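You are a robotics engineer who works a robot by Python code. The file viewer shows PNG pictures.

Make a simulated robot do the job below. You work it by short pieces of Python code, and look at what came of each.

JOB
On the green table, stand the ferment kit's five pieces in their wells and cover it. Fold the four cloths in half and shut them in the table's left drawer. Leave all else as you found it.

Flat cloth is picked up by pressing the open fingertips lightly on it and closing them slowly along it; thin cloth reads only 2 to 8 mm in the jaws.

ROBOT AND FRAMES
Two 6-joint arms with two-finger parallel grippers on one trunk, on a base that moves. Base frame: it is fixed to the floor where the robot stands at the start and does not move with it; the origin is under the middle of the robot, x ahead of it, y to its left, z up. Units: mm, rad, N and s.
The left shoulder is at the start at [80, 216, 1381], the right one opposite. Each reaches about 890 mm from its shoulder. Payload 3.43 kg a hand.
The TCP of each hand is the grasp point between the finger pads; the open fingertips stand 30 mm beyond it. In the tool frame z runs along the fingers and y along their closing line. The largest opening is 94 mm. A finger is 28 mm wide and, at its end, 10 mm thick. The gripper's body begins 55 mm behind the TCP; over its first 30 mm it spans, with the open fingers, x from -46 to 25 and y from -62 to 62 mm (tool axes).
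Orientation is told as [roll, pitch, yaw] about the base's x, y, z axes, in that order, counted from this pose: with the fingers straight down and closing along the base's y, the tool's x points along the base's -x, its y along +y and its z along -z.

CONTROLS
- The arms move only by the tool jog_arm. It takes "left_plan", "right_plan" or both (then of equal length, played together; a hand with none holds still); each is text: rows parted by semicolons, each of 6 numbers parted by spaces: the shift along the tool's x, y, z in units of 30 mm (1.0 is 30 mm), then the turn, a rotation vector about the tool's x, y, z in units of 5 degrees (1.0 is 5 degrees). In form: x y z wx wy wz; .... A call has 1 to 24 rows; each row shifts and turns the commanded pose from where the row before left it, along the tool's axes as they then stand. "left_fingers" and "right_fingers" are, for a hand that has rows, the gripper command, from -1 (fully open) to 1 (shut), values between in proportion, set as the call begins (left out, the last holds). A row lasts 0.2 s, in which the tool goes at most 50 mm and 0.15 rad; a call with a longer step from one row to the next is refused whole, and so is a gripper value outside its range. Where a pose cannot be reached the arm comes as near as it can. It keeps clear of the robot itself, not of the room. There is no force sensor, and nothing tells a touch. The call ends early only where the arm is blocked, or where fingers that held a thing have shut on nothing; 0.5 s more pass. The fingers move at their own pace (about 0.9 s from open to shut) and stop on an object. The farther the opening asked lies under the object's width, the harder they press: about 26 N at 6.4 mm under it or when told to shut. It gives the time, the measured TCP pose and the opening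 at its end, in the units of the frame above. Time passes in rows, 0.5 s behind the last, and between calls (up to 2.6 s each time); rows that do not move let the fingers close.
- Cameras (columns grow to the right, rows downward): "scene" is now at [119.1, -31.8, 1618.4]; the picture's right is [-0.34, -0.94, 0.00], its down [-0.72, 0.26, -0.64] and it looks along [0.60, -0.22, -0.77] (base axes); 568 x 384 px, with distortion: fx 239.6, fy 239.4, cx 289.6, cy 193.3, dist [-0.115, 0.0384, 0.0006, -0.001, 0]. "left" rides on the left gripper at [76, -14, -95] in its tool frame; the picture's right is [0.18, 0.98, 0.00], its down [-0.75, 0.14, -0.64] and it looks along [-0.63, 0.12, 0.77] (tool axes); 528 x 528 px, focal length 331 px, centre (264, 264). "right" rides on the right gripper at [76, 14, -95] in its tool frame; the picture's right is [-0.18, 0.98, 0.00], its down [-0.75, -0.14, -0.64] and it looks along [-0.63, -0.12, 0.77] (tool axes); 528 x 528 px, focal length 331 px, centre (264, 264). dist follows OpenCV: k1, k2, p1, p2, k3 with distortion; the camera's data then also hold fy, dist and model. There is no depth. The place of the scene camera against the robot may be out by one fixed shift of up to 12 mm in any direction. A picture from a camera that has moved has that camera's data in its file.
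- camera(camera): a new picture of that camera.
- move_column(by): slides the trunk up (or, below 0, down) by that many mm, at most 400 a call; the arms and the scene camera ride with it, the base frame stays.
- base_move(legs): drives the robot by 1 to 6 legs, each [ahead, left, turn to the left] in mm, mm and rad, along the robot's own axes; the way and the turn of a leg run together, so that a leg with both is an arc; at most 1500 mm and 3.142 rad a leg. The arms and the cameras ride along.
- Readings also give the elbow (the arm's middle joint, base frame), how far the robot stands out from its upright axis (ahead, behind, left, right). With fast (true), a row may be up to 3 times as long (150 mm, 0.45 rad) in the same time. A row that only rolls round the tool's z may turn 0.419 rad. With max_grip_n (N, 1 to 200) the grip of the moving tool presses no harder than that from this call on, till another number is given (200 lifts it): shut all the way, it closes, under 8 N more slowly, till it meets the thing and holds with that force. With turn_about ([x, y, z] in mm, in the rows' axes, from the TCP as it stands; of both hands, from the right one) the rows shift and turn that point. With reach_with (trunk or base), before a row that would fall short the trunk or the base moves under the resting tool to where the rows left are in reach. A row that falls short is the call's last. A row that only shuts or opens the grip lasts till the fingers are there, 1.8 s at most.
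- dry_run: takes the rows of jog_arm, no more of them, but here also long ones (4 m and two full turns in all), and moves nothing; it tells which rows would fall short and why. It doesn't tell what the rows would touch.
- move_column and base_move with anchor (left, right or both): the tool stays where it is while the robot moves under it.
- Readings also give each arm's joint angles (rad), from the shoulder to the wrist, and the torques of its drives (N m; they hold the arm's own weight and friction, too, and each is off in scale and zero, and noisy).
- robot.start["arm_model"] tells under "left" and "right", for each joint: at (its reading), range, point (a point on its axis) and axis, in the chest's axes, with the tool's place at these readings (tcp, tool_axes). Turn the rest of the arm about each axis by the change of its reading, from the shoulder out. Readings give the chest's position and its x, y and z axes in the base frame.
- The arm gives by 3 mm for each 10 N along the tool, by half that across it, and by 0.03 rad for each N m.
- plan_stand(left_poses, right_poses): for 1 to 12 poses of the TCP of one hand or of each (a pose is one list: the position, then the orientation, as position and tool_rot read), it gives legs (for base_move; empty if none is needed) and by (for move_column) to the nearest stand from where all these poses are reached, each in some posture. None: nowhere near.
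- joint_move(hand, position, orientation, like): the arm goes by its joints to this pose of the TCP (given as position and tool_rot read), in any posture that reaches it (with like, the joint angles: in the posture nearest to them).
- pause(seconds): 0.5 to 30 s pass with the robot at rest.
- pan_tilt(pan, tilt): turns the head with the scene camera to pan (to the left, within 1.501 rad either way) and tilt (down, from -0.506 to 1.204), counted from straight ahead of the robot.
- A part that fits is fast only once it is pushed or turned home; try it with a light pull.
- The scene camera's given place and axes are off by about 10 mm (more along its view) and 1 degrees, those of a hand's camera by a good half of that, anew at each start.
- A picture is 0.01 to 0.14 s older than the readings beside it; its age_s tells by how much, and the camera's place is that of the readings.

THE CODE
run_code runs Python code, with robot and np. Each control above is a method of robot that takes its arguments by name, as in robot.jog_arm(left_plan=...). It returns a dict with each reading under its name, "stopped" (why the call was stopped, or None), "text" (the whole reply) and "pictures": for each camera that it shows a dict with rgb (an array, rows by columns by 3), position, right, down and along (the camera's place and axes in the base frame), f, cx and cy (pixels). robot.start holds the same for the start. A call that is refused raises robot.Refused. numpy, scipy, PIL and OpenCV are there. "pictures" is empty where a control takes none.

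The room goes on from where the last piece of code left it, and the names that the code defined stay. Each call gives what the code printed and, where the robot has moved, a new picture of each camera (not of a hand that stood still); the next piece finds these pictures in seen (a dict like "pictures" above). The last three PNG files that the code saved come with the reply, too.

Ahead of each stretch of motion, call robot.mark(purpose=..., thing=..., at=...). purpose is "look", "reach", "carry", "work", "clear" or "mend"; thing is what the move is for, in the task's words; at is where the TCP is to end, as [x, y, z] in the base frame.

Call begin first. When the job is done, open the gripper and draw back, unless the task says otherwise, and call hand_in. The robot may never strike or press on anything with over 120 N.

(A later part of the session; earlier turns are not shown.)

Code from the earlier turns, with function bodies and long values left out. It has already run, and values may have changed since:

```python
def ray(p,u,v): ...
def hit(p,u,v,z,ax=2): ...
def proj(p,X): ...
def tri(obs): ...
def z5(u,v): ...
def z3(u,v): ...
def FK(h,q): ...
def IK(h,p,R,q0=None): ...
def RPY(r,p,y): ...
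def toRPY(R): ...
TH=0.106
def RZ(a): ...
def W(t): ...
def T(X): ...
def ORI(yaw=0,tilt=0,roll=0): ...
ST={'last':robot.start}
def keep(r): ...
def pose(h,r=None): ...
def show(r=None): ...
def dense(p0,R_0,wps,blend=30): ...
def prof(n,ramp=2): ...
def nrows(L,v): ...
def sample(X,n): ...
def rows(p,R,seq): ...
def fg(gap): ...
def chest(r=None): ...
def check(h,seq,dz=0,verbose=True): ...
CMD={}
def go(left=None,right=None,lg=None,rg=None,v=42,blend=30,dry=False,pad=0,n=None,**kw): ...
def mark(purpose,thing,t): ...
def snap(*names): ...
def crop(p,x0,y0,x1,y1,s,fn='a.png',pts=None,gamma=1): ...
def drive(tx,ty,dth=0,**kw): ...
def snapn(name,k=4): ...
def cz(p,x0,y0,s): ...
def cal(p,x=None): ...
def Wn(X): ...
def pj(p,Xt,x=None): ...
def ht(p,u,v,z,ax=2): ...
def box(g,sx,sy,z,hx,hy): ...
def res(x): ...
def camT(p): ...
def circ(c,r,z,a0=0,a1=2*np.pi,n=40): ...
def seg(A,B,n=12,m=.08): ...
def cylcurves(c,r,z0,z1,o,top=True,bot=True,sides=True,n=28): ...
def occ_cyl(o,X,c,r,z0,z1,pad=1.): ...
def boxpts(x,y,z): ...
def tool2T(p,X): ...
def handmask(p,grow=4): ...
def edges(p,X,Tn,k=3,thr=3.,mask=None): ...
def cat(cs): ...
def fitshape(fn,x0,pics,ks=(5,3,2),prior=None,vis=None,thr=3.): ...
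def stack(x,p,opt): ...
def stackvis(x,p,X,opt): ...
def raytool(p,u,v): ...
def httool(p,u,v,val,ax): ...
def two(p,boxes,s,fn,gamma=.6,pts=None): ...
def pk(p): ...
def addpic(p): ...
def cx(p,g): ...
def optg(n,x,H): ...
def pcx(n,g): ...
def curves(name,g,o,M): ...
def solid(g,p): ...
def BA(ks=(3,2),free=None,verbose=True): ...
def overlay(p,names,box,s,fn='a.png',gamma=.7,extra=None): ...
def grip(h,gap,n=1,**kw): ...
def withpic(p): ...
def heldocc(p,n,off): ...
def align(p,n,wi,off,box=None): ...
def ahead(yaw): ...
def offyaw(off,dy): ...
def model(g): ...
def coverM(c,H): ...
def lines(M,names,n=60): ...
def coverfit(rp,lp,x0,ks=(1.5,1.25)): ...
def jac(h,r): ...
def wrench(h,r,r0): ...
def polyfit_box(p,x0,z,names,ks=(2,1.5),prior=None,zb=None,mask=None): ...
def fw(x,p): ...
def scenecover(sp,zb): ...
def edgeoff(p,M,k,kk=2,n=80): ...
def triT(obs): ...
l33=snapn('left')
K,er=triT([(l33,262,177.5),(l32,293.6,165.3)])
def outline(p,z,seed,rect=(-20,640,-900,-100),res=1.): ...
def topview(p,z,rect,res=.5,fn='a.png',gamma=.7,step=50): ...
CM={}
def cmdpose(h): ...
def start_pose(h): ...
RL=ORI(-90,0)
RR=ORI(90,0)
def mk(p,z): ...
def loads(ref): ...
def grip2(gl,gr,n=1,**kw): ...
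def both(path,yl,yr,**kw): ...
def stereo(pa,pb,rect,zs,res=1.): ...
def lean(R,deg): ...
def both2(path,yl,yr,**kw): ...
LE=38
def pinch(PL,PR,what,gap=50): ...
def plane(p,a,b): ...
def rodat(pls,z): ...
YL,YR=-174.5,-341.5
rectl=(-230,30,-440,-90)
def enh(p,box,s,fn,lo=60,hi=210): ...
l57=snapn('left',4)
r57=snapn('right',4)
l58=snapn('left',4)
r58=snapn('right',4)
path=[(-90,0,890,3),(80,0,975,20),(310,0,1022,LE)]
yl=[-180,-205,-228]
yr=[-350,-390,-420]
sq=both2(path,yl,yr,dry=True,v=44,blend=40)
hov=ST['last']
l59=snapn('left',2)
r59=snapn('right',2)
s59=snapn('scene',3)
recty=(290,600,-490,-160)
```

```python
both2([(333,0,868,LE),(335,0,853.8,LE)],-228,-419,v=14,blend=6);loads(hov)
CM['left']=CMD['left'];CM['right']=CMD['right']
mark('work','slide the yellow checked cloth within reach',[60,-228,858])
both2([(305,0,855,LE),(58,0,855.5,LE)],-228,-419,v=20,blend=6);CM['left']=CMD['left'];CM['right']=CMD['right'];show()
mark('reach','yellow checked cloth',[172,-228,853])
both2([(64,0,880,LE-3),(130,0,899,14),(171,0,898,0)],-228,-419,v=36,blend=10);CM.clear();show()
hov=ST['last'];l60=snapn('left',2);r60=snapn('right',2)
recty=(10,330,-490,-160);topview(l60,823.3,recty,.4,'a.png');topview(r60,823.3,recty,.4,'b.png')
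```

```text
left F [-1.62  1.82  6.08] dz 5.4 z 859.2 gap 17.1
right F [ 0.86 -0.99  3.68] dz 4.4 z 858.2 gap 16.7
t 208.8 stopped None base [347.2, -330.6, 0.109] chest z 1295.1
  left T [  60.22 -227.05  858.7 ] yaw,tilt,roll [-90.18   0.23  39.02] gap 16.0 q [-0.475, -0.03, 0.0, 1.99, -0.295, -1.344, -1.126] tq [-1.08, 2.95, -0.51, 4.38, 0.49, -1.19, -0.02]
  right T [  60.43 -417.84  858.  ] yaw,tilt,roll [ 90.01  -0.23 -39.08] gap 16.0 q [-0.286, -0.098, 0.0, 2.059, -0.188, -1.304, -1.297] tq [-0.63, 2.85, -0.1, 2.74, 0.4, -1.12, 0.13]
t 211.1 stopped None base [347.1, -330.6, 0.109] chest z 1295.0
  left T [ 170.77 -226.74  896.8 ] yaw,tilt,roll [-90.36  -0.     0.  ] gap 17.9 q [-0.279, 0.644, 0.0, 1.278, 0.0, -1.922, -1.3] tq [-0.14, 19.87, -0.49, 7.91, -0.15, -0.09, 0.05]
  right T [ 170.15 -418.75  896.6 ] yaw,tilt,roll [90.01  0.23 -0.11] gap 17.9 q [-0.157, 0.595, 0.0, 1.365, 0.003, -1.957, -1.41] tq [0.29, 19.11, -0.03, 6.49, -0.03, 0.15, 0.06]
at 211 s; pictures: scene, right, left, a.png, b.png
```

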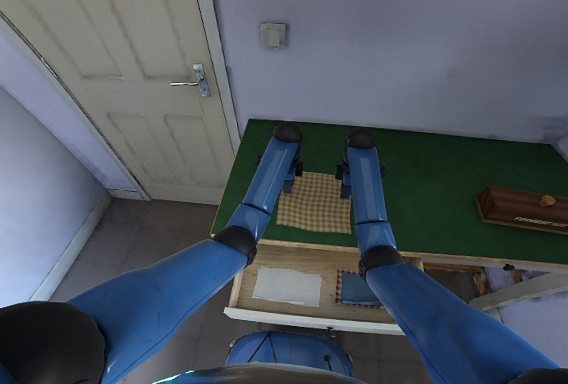

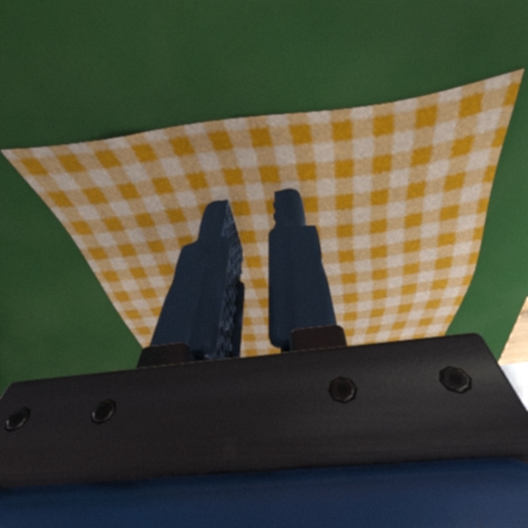

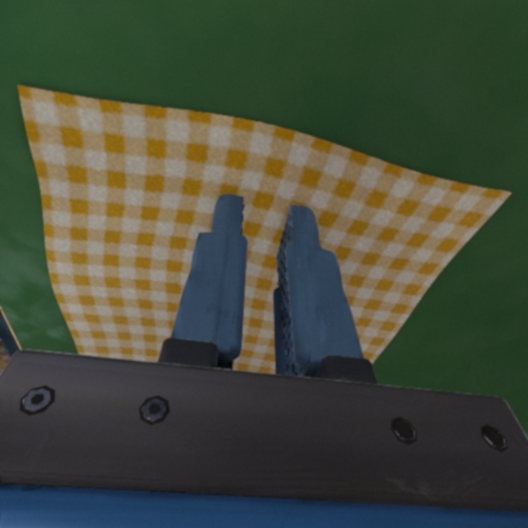

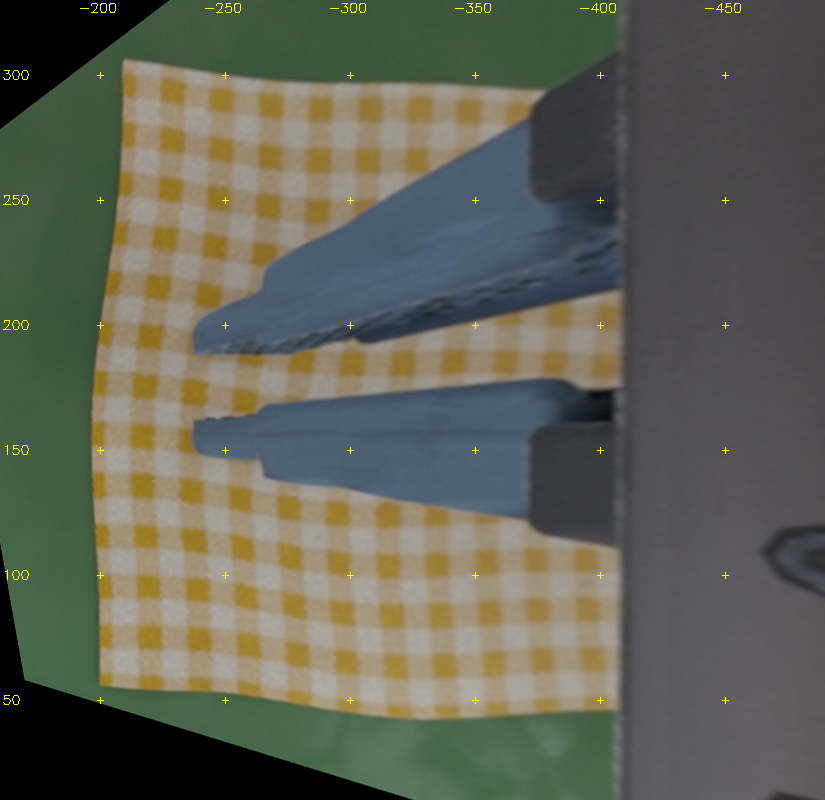

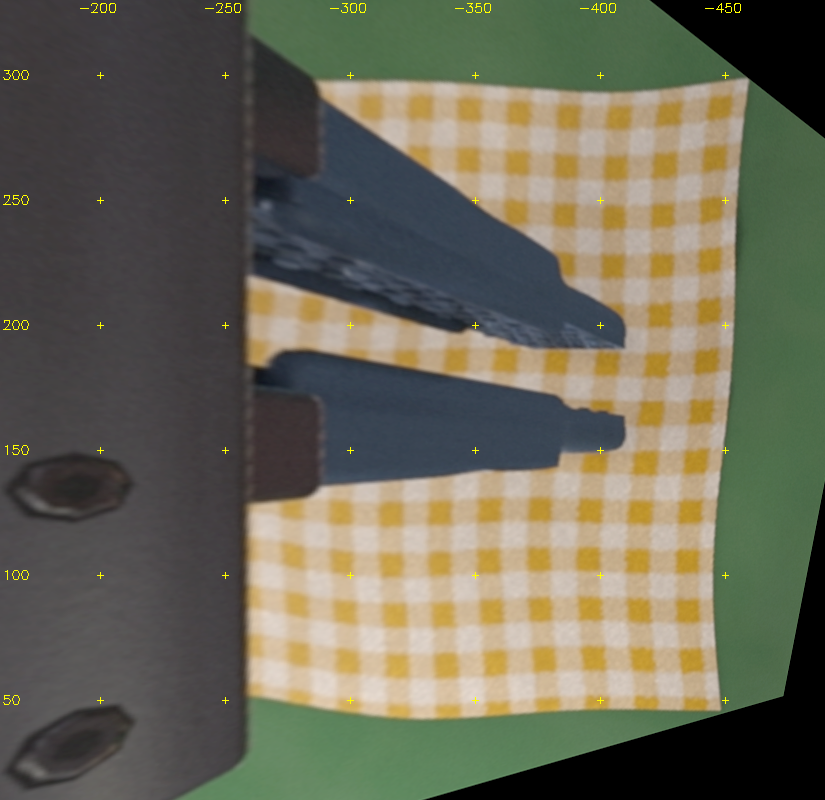

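```python
pinch(np.array([178.3,-227,850]),np.array([171.2,-421,849.4]),'yellow checked cloth')
l61=snapn('left',2);r61=snapn('right',2);topview(l61,823.3,recty,.4,'a.png');topview(r61,823.3,recty,.4,'b.png')
```

```text
left F [-2.96  0.94  7.37] dz 3.8 z 853.8 gap 49.8
right F [-0.61 -2.    6.67] dz 3.7 z 853.1 gap 49.8
t 217.8 stopped None base [347.1, -330.6, 0.109] chest z 1295.0
  left T [ 177.88 -228.    853.8 ] yaw,tilt,roll [-89.95  -0.11   0.29] gap 2.3 q [-0.279, 0.644, 0.0, 1.138, -0.002, -1.778, -1.295] tq [0.64, 16.83, -0.91, 5.79, -0.37, -0.07, -0.02]
  right T [ 171.1  -420.26  853.1 ] yaw,tilt,roll [89.95 -0.29 -0.11] gap 2.3 q [-0.157, 0.572, 0.0, 1.262, -0.005, -1.834, -1.412] tq [0.77, 15.62, 0.18, 4.58, -0.37, 0.01, 0.15]
left F [-2.87 -0.75  6.48] dz 3.8 z 853.8 gap 2.3
right F [0.83 0.86 5.74] dz 3.7 z 853.1 gap 2.3
at 218 s; pictures: scene, right, left, a.png, b.png
```

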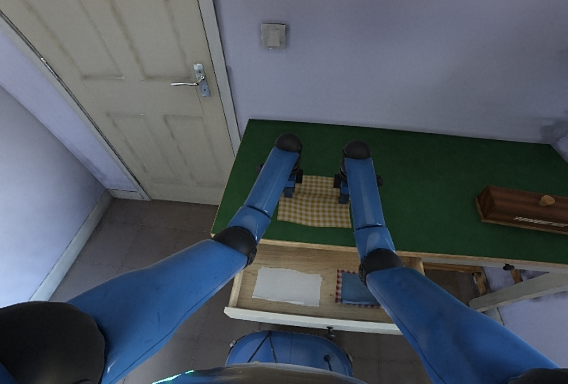

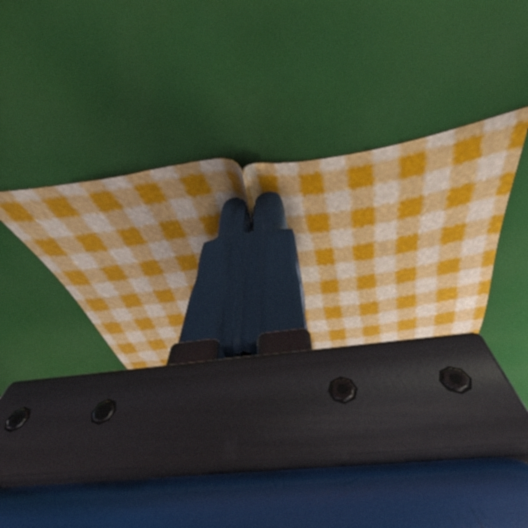

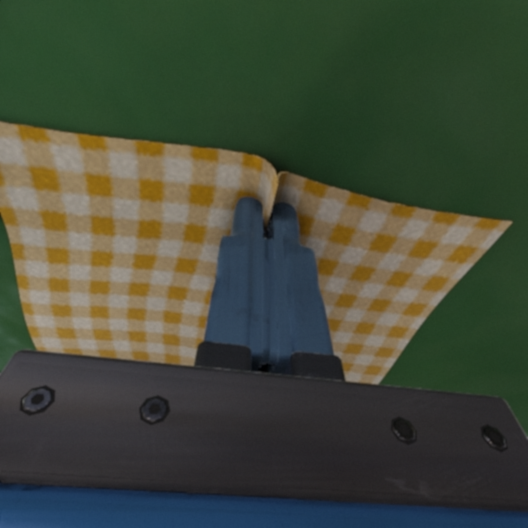

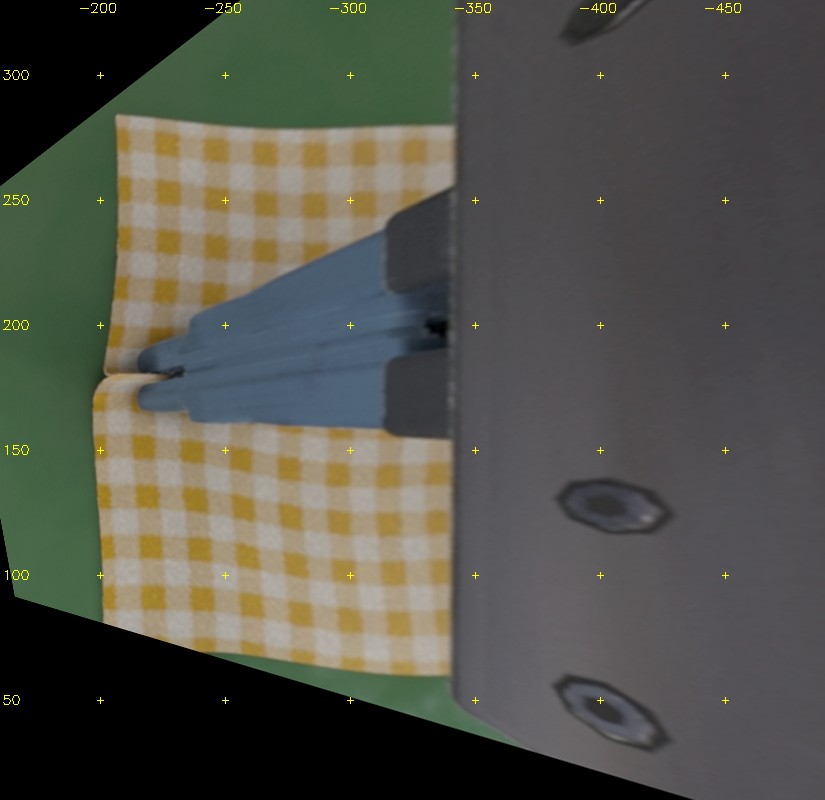

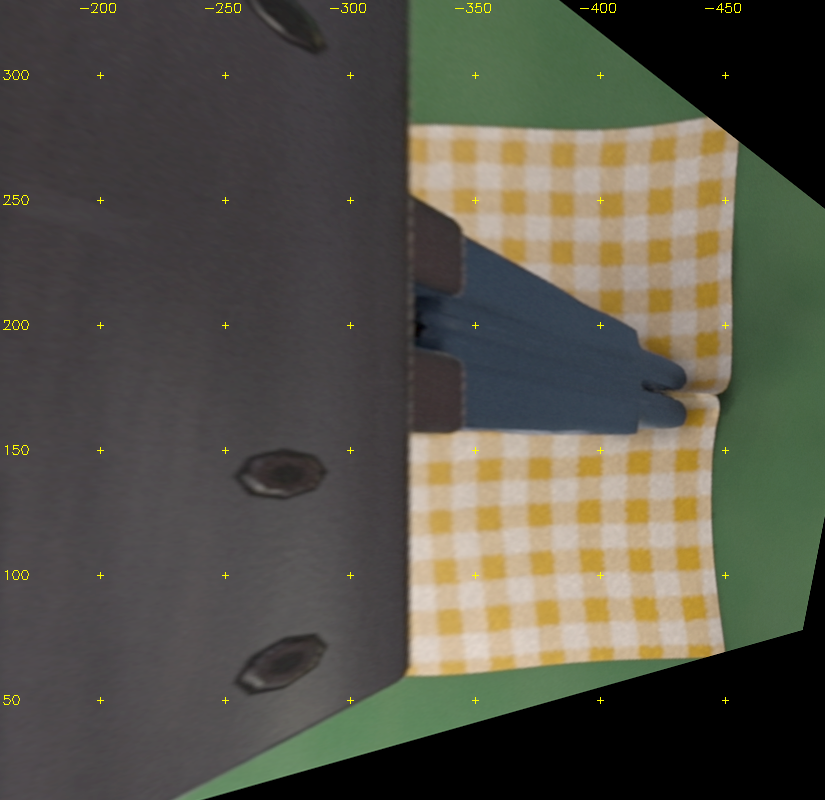

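```python
mark('work','fold the yellow checked cloth',[178,-228,980])
keep(robot.move_column(by=130));CM.clear();show()
assert ST['last']['left_finger_gap']>1 and ST['last']['right_finger_gap']>1
YL,YR=-162,-354.5
p2=[(60,0,982,8),(-38,0,980,12),(-24,0,848,0)];yl=[YL-28,YL,YL];yr=[YR-28,YR,YR]
sq=both2(p2,yl,yr,dry=True,v=26,blend=14);assert all(check(h,sq[h])[0]<1.5 for h in sq)
mark('carry','folded yellow checked cloth into the left drawer',[-133,YL,731])
both2(p2,yl,yr,v=26,blend=14,lg=0,rg=0,max_grip_n=20);show()
```

```text
t 219.9 stopped None base [347.1, -330.6, 0.109] chest z 1425.2
  left T [ 177.68 -227.98  979.8 ] yaw,tilt,roll [-89.95  -0.11   0.11] gap 2.3 q [-0.279, 0.641, 0.0, 1.134, -0.002, -1.775, -1.295] tq [0.31, 20.28, -0.79, 8.07, -0.14, -0.16, -0.01]
  right T [ 171.78 -420.43  978.6 ] yaw,tilt,roll [89.9  -0.4   0.11] gap 2.3 q [-0.157, 0.571, 0.0, 1.253, -0.007, -1.826, -1.41] tq [-0.13, 19.67, 0.03, 6.7, -0.09, -0.02, 0.11]
rows 17
left worst 0.0 q end [-0.25 -0.01  0.    1.67 -0.   -1.66 -1.32] max dq 0.1473462481856993
right worst 0.0 q end [-0.41  0.05  0.    1.6  -0.   -1.65 -1.15] max dq 0.12445587486888621
every row is in reach
t 224.7 stopped None base [347.1, -330.6, 0.109] chest z 1425.2
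  left T [ -24.53 -161.51  849.6 ] yaw,tilt,roll [-89.9  -0.    0. ] gap 2.3 q [-0.253, -0.01, 0.0, 1.672, 0.0, -1.662, -1.318] tq [-0.44, 8.34, -0.47, 7.91, -0.14, -0.14, -0.01]
  right T [ -23.75 -353.67  848.2 ] yaw,tilt,roll [89.95  0.11  0.  ] gap 2.3 q [-0.415, 0.047, 0.0, 1.602, 0.002, -1.649, -1.152] tq [0.32, 9.88, -0.03, 6.02, 0.06, -0.04, 0.05]
at 225 s; pictures: scene, right, left
```

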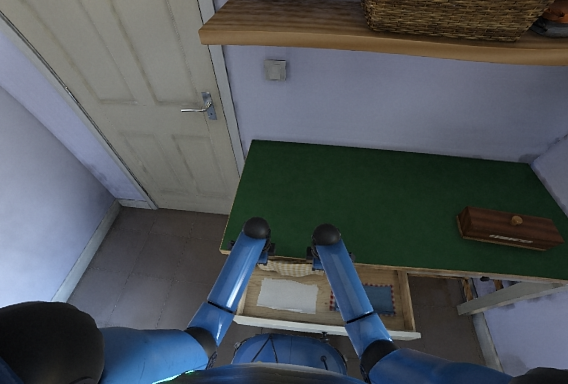

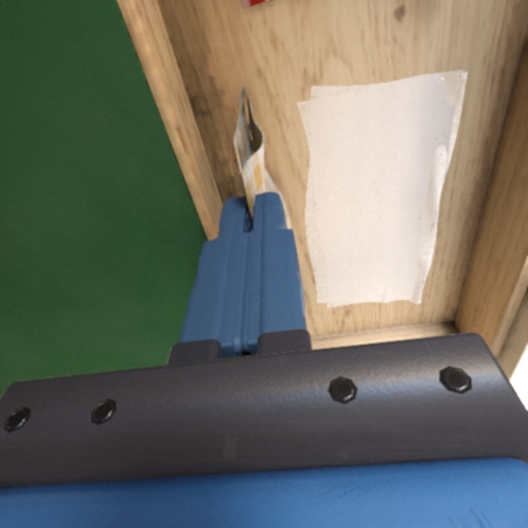

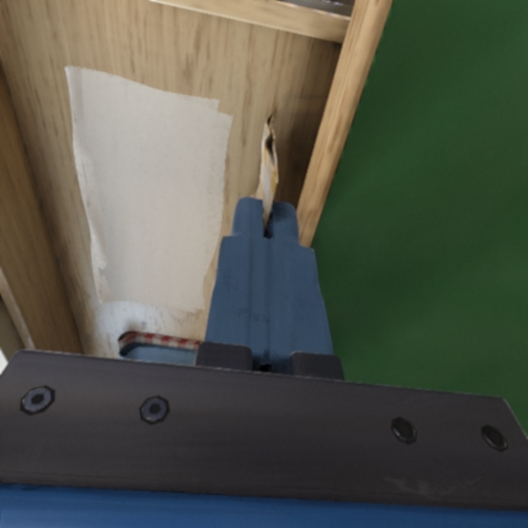

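```python
both([(-25,0,824),(-61,0,797),(-131,0,730.5)],YL,YR,v=16,blend=6);show()
l62=snapn('left',2);r62=snapn('right',2)
topview(r62,692,rectl,.4,'a.png',gamma=1);topview(l62,692,rectl,.4,'b.png',gamma=.9)
```

```text
t 228.2 stopped None base [347.1, -330.6, 0.109] chest z 1425.2
  left T [-131.23 -162.53  730.8 ] yaw,tilt,roll [-89.9   -0.     0.11] gap 2.3 q [-0.361, -0.218, 0.0, 1.494, 0.0, -1.276, -1.208] tq [0.3, 4.07, -0.58, 6.91, -0.05, -0.16, 0.01]
  right T [-131.31 -354.2   730.9 ] yaw,tilt,roll [89.95  0.11  0.  ] gap 2.3 q [-0.571, -0.145, 0.0, 1.428, 0.002, -1.285, -0.997] tq [0.59, 6.34, 0.14, 5.45, 0.04, 0.05, 0.08]
at 228 s; pictures: scene, right, left, a.png, b.png
```

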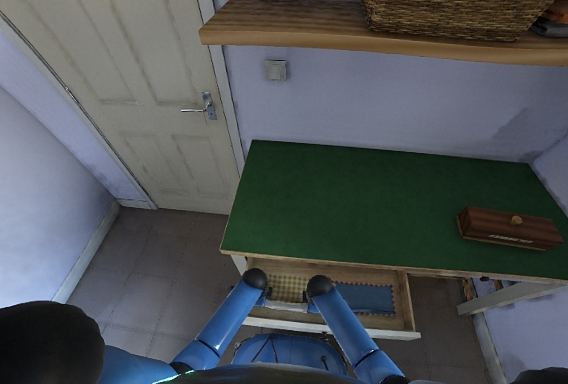

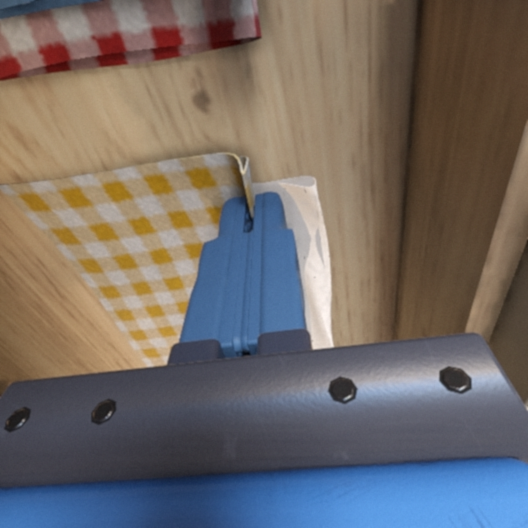

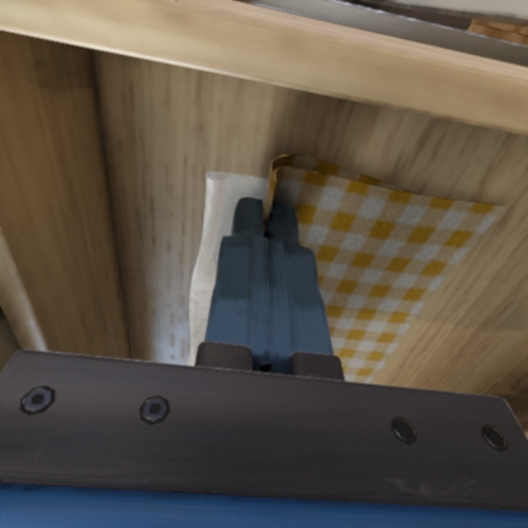

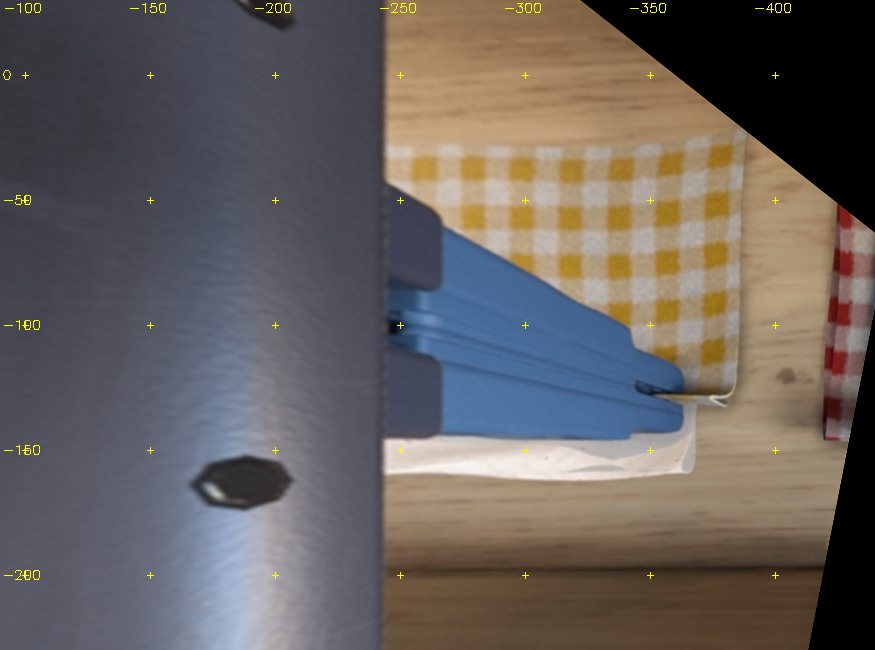

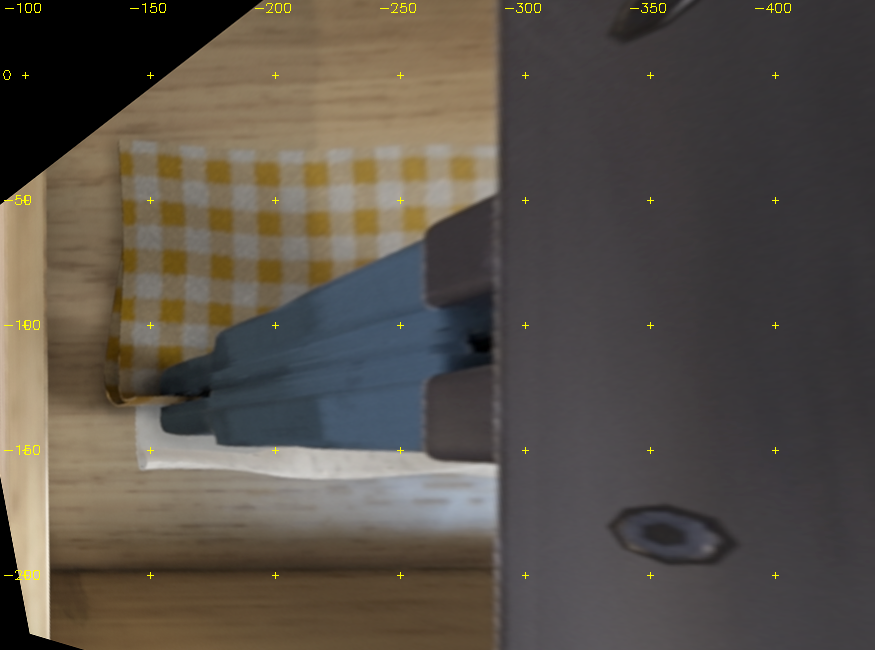

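```python
mark('clear','folded yellow checked cloth',[-135,YL,850])
grip2(18,18)
both([(-145,0,733),(-157,0,742),(-153,0,778),(-135,0,850)],YL,YR,v=16,blend=5);show()
l63=snapn('left',3);r63=snapn('right',3);s63=snapn('scene',3)
topview(r63,692,rectl,.4,'a.png',gamma=1);topview(l63,692,(-230,30,-720,-90),.5,'b.png',gamma=.9);crop(s63,220,250,430,345,7,'c.png',gamma=.7)
```

```text
t 231.4 stopped None base [347.1, -330.6, 0.109] chest z 1425.2
  left T [-134.02 -162.23  850.1 ] yaw,tilt,roll [-90.36   0.11  -0.29] gap 18.2 q [-0.363, -0.297, 0.0, 1.944, 0.003, -1.651, -1.216] tq [-0.31, 4.4, -0.62, 7.36, -0.13, -0.14, -0.02]
  right T [-134.69 -354.74  850.2 ] yaw,tilt,roll [89.95  0.11  0.  ] gap 18.2 q [-0.576, -0.223, 0.0, 1.885, 0.002, -1.66, -0.991] tq [-0.06, 5.66, 0.18, 6.05, -0.06, -0.02, 0.11]
at 231 s; pictures: scene, right, left, a.png, b.png, c.png
```

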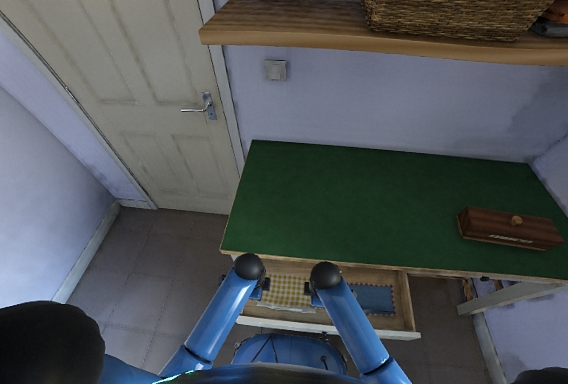

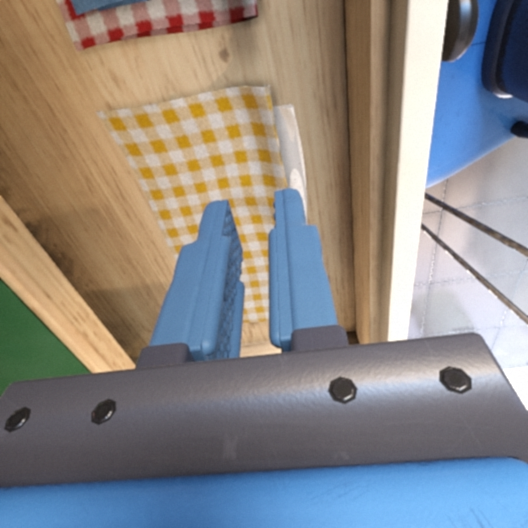

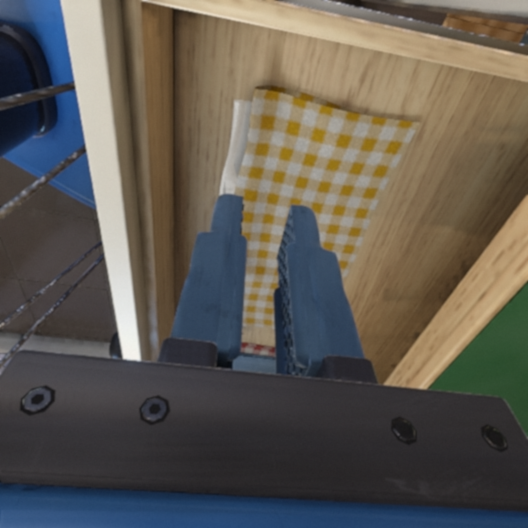

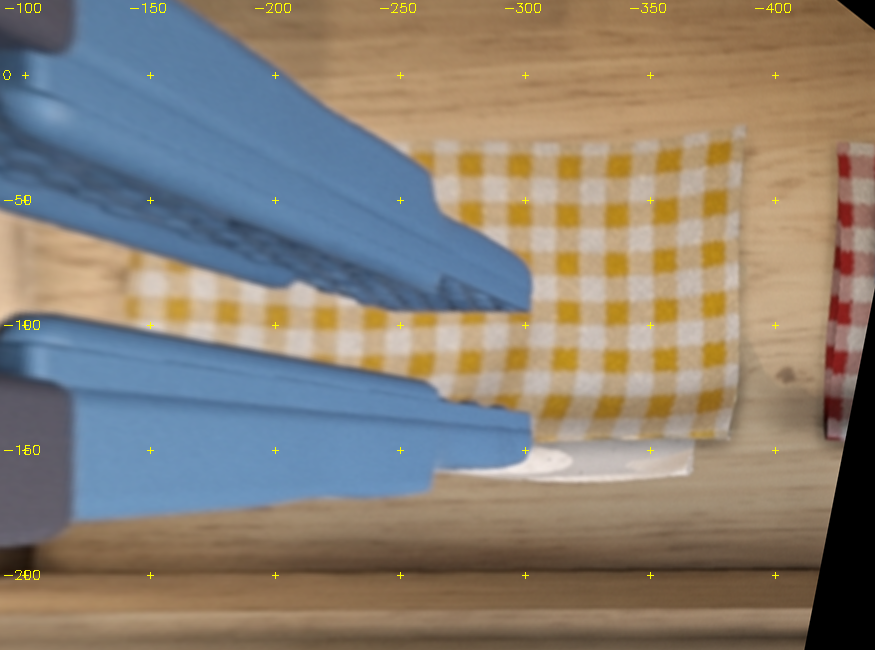

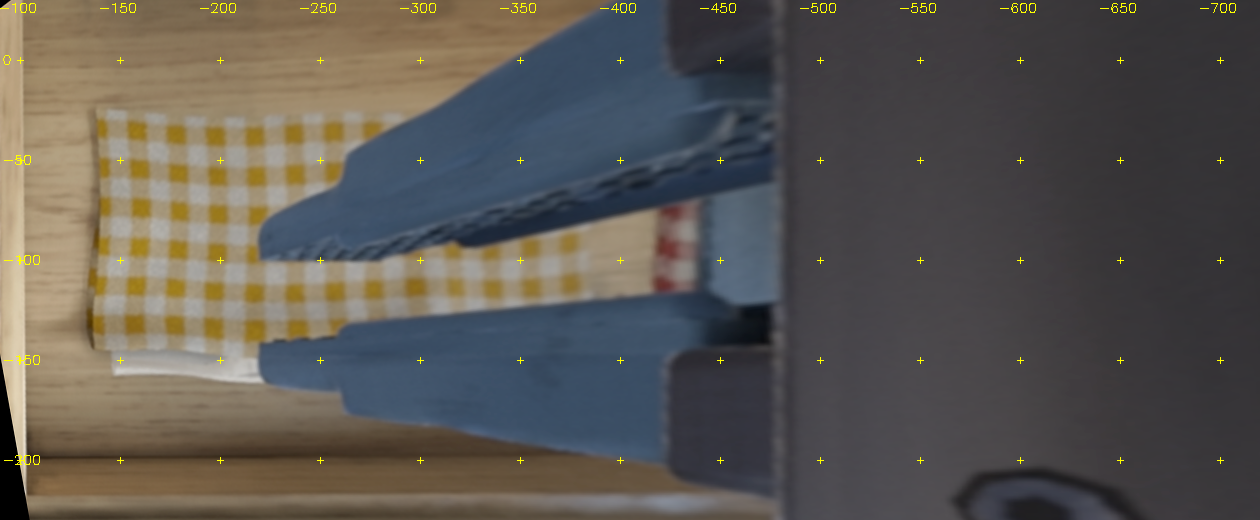

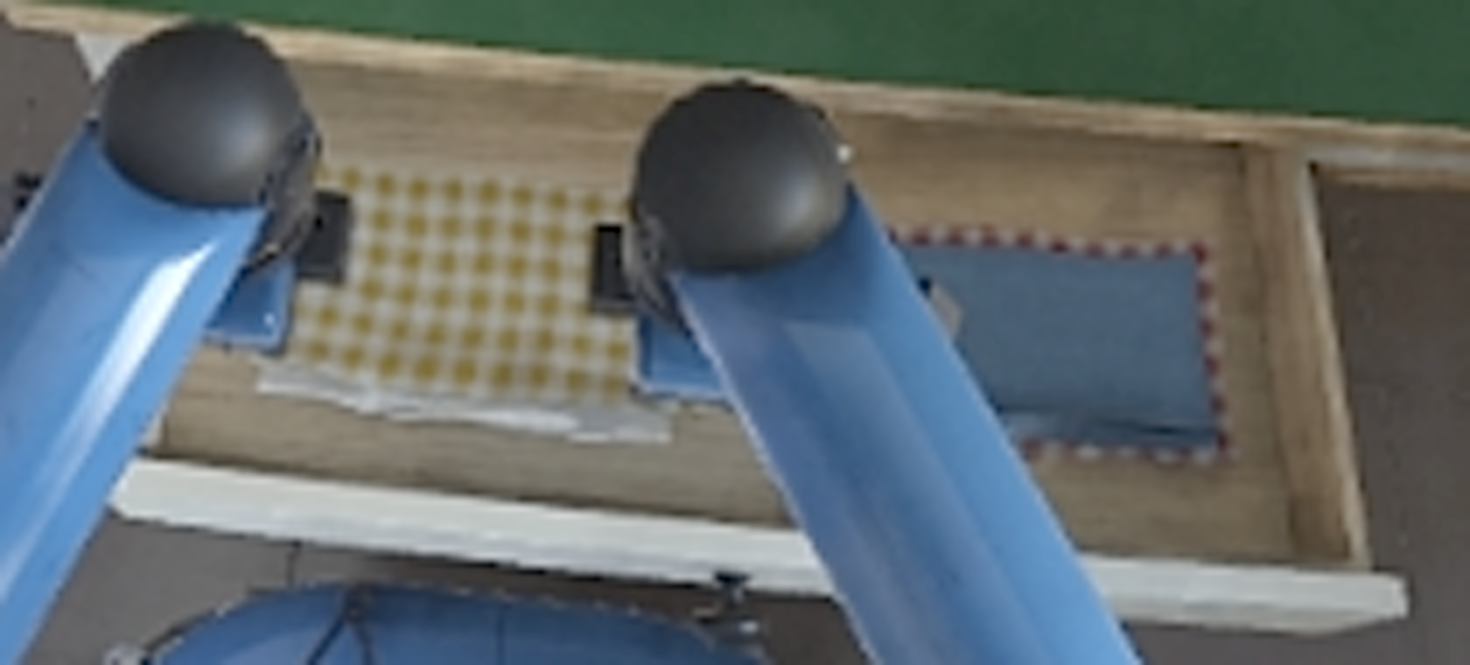

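```python
mark('reach','knob of the left drawer',[-260,-396,739])
drive(-597,-228);show()
s64=snapn('scene',4);crop(s64,225,205,425,315,7,'c.png',gamma=.7)
Kn=K+[-257.5,0,0];Rk=ORI(0,50);zt=(RZ(-TH)@Rk)[:,2];pre=Kn-zt*68
t=T(pose('right')[0])
wp=[([-290,-380,845],ORI(25,25)),(pre,Rk)]
sq=go(right=wp,dry=True,v=42);print([np.round(T(p)).tolist() for p,R in sq['right']])
print(check('right',[(W(Kn-zt*19+[d_,0,0]),Rk) for d_ in (0,60,120,180,262)]))
```

```text
t 233.1 stopped None base [192.6, -287.9, 0.109] chest z 1425.2
  left T [-282.41 -101.39  849.  ] yaw,tilt,roll [-90.24  -0.    -0.52] gap 18.2 q [-0.361, -0.297, 0.0, 1.944, 0.003, -1.651, -1.218] tq [0.46, 3.63, -0.49, 7.56, -0.16, -0.18, -0.02]
  right T [-283.49 -293.96  849.2 ] yaw,tilt,roll [90.01 -0.    0.11] gap 18.2 q [-0.579, -0.225, 0.0, 1.887, -0.002, -1.66, -0.988] tq [0.27, 4.91, -0.01, 6.3, 0.09, -0.06, 0.05]
rows 17
right worst 0.0 q end [-0.7  -0.59  0.    1.6  -1.14 -0.58  1.57] max dq 0.5939455645745221
every row is in reach
[[-284.0, -296.0, 849.0], [-284.0, -302.0, 849.0], [-285.0, -311.0, 848.0], [-285.0, -319.0, 848.0], [-286.0, -328.0, 848.0], [-287.0, -337.0, 847.0], [-287.0, -346.0, 847.0], [-288.0, -355.0, 846.0], [-289.0, -363.0, 846.0], [-289.0, -372.0, 845.0], [-290.0, -380.0, 841.0], [-292.0, -384.0, 828.0], [-293.0, -387.0, 813.0], [-295.0, -390.0, 798.0], [-297.0, -393.0, 783.0], [-298.0, -395.0, 774.0], [-298.0, -396.0, 771.0]]
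(np.float64(1.717635242145409e-12), [array([-0.47, -0.47,  0.  ,  1.42, -1.22, -0.38,  1.51]), array([-0.3 , -0.34,  0.  ,  1.36, -0.98, -0.28,  1.16]), array([-0.22, -0.2 ,  0.  ,  1.25, -0.76, -0.25,  0.89]), array([-0.17, -0.04,  0.  ,  1.09, -0.64, -0.23,  0.74]), array([-0.13,  0.23,  0.  ,  0.75, -0.78, -0.15,  0.86])])
at 233 s; pictures: scene, right, left, c.png
```

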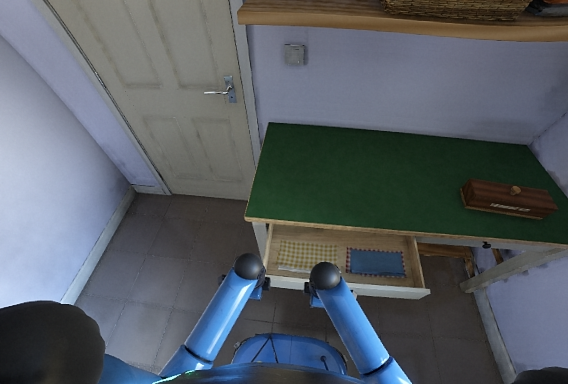

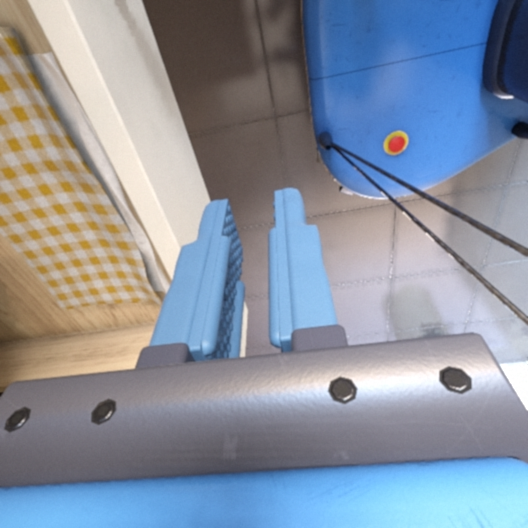

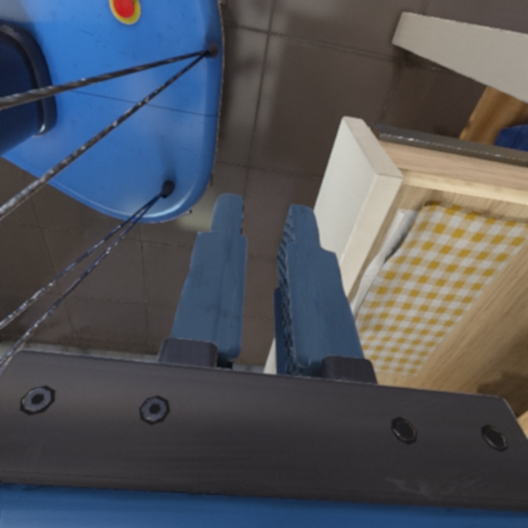

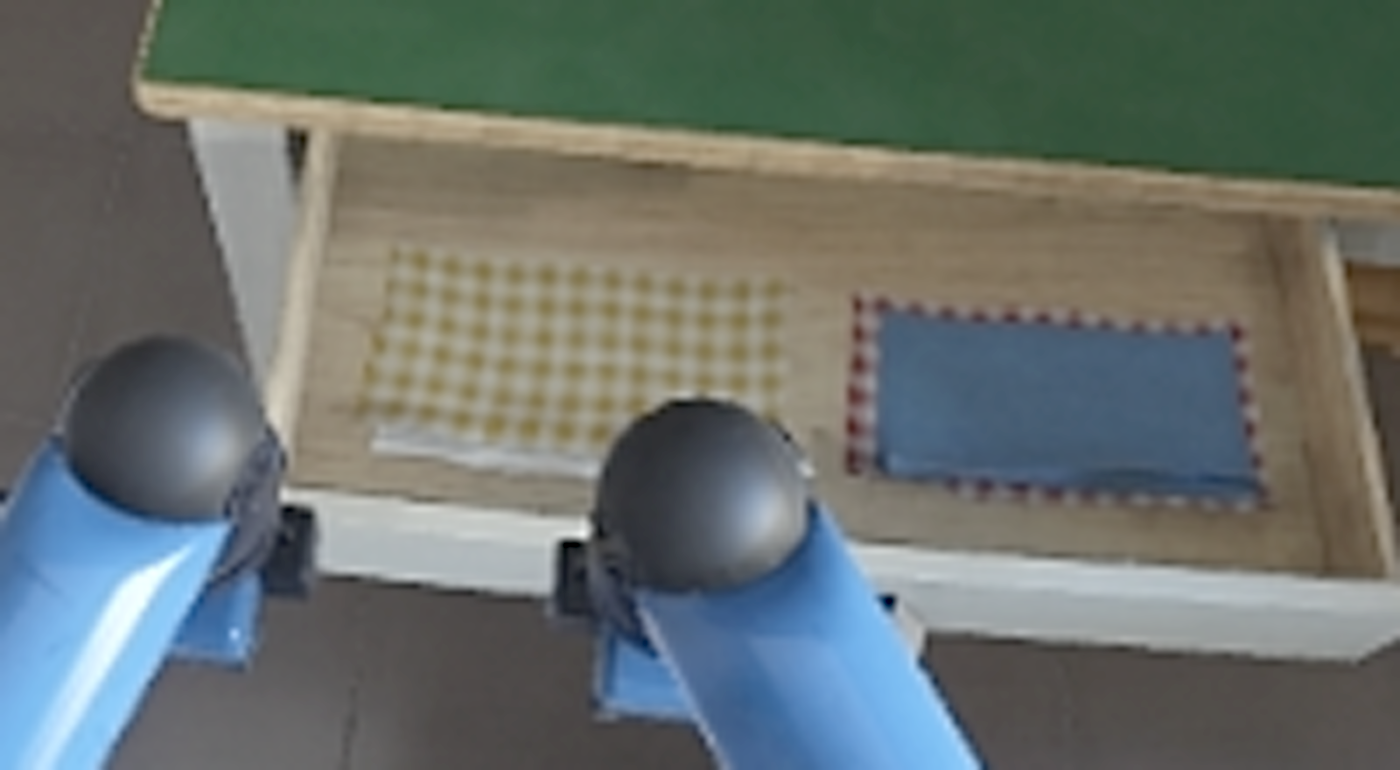

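```python
def zdir(tl): return (RZ(-TH)@ORI(0,tl))[:,2]
pre=Kn-zdir(34)*70
wp=[([-284,-370,842],ORI(30,16)),(pre,ORI(0,34))]
sq=go(right=wp,dry=True,v=44);assert check('right',sq['right'])[0]<1.5
go(right=wp,v=44,rg=58);show()
r65=snapn('right',3);crop(r65,180,110,340,270,6,gamma=.6,pts=pj(r65,np.array([Kn+[0,17*np.cos(a_),17*np.sin(a_)] for a_ in np.linspace(0,6.28,30)])))
```

```text
rows 16
right worst 0.0 q end [-0.41 -0.56  0.    1.79 -0.36 -0.7   0.62] max dq 0.2256608609065446
every row is in reach
t 237.3 stopped None base [192.5, -287.9, 0.109] chest z 1425.2
  left T [-285.33 -100.48  849.9 ] yaw,tilt,roll [-90.3   -0.    -0.29] gap 18.2 q [-0.361, -0.297, 0.0, 1.943, 0.003, -1.651, -1.218] tq [0.11, 3.98, -0.48, 7.86, -0.06, -0.07, -0.03]
  right T [-286.93 -396.17  786.4 ] yaw,tilt,roll [ 0.   34.09 -0.11] gap 58.1 q [-0.398, -0.564, 0.0, 1.787, -0.351, -0.696, 0.611] tq [-0.1, -1.78, 0.22, 6.2, -0.19, 0.7, 0.06]
at 237 s; pictures: scene, right, left, a.png
```

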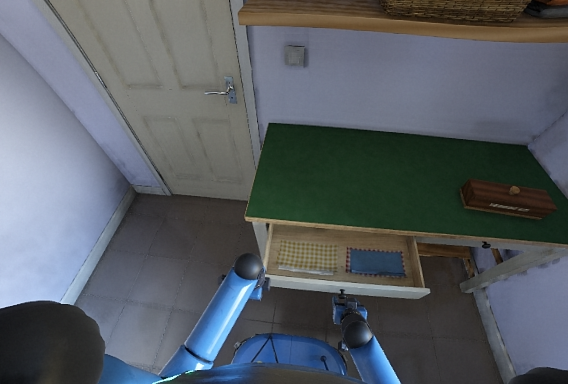

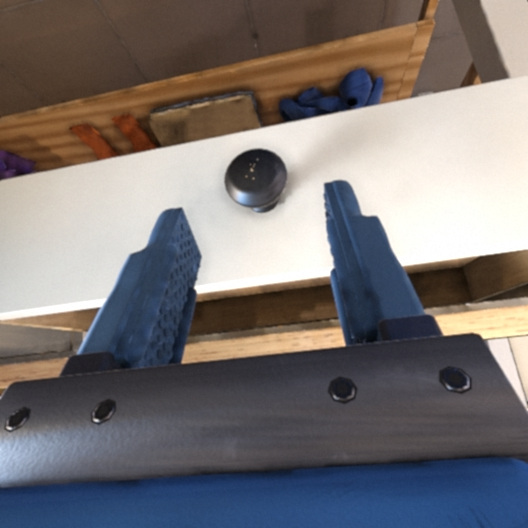

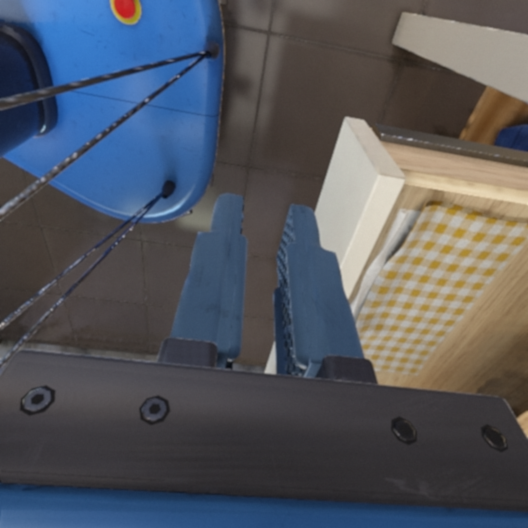

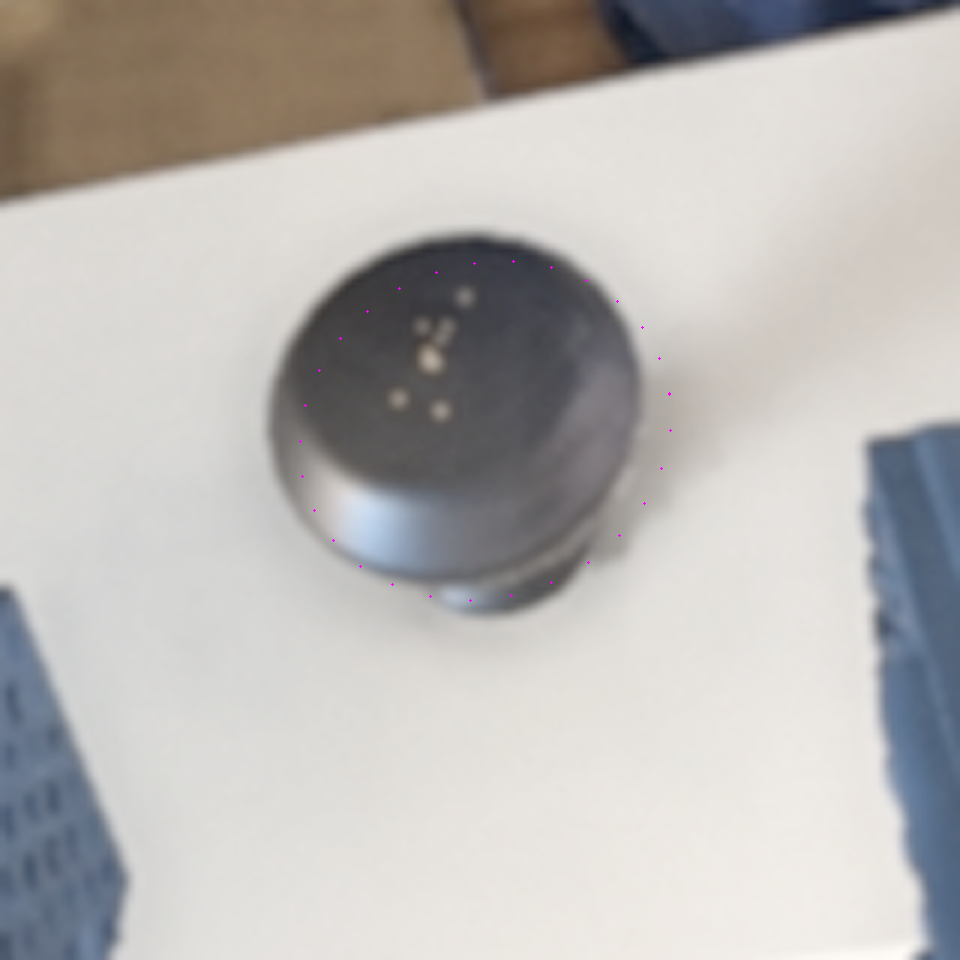

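```python
Km=ht(r65,255.5,177.7,Kn[0],0);print(Kn,Km);K2=Kn+.7*(Km-Kn)
g=K2-zdir(36)*19
mark('reach','knob of the left drawer',g)
go(right=[(g,ORI(0,36))],v=24)
grip('right',0,max_grip_n=200);show();ref=ST['last'];assert 28<ref['right_finger_gap']<36
sl=np.array([1,(K[1]-K2[1])/257.5*.5,0])
wp=[(K2+sl*d_-zdir(tl)*19,ORI(0,tl)) for d_,tl in((90,40),(180,45),(261,46))]
sq=go(right=wp,dry=True,v=20);assert check('right',sq['right'])[0]<1.5
mark('work','shut the left drawer',wp[-1][0])
go(right=wp,v=20);show();print('aim',wp[-1][0],wrench('right',ST['last'],ref))
r66=snapn('right',3);s66=snapn('scene',3);l66=snapn('left',2)
```

```text
[-245.82 -396.24  726.97] [-245.82 -398.49  724.72]
t 239.6 stopped None base [192.5, -287.8, 0.109] chest z 1425.2
  left T [-285.42 -100.37  849.9 ] yaw,tilt,roll [-90.3    0.11  -0.29] gap 18.2 q [-0.361, -0.297, 0.0, 1.943, 0.003, -1.651, -1.218] tq [-0.05, 3.73, -0.75, 7.8, -0.15, -0.07, -0.03]
  right T [-256.94 -397.85  740.7 ] yaw,tilt,roll [-0.06 35.98  0.17] gap 34.2 q [-0.316, -0.442, 0.0, 1.55, -0.365, -0.532, 0.579] tq [0.65, 0.57, -0.01, 5.71, -0.64, 0.31, 0.39]
rows 16
right worst 0.0 q end [-0.12  0.25  0.    0.75 -0.43 -0.22  0.51] max dq 0.09169228102184213
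every row is in reach
t 243.3 stopped None base [192.3, -287.8, 0.109] chest z 1425.1
  left T [-285.49 -100.06  849.9 ] yaw,tilt,roll [-90.3    0.11  -0.29] gap 18.2 q [-0.361, -0.297, 0.0, 1.944, 0.003, -1.651, -1.218] tq [-0.1, 3.8, -0.62, 7.95, -0.09, -0.03, -0.02]
  right T [  -0.49 -395.87  738.4 ] yaw,tilt,roll [ 0.4  45.78 -0.11] gap 34.2 q [-0.124, 0.239, 0.0, 0.77, -0.393, -0.23, 0.468] tq [2.23, 17.72, 0.13, 8.43, -0.37, 1.53, 0.14]
aim [   1.51 -397.02  738.59] [-54.72   2.71  33.58  -2.02  -2.83  -2.46]
at 243 s; pictures: scene, right
```

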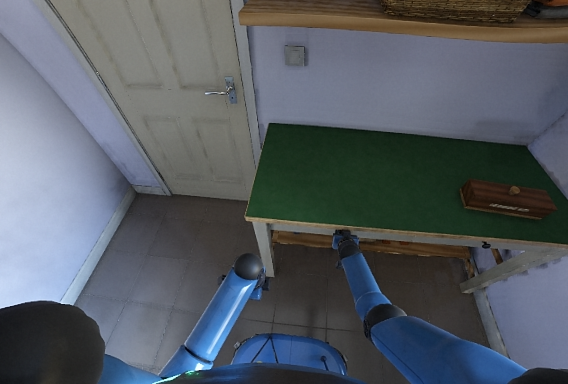

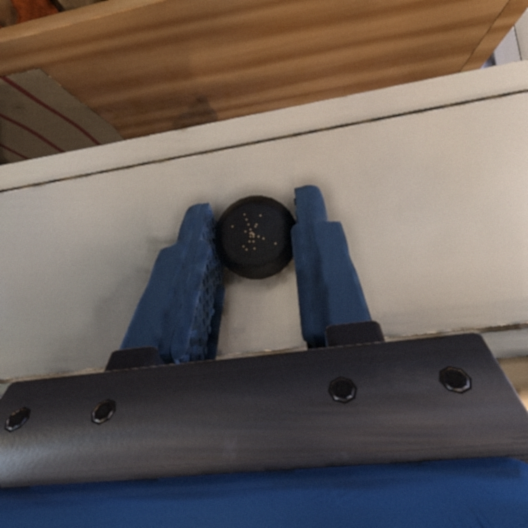

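```python
def knobfit(p,x0):
    fn=lambda x,p:[(np.array([[x[0],x[1]+16.92*np.cos(a_),x[2]+16.92*np.sin(a_)] for a_ in AA]),np.array([[0,-np.sin(a_),np.cos(a_)] for a_ in AA]))]
    x,e,D=fitshape(fn,x0,[p],ks=(8,4,2));return x,e,D[0][3].sum()
AA=np.linspace(0,2*np.pi,48,endpoint=False)
print('start',knobfit(l33,K),'now',knobfit(r66,ht(r66,256,236.5,12.5,0)),'open',knobfit(r65,Km))
print('rail edge and gap, start',ht(l33,262,92,34.55,0),ht(l33,262,112,34.55,0),'now',ht(r66,256,111,34.55,0),ht(r66,256,143,34.55,0))
crop(r66,0,40,528,360,3,gamma=.7);crop(s66,240,205,520,270,5,'b.png',gamma=.6)
```

```text
start (array([  10.5 , -396.61,  727.46]), np.float64(0.14536260780628757), np.int64(48)) now (array([   8.16, -396.12,  726.07]), np.float64(0.10868382152701375), np.int64(28)) open (array([-251.05, -398.12,  727.45]), np.float64(0.32975084844782887), np.int64(46))
rail edge and gap, start [  34.55 -401.99  662.5 ] [  34.55 -400.26  675.93] now [  34.55 -391.29  659.23] [  34.55 -393.41  675.41]
at 243 s; pictures: a.png, b.png
```

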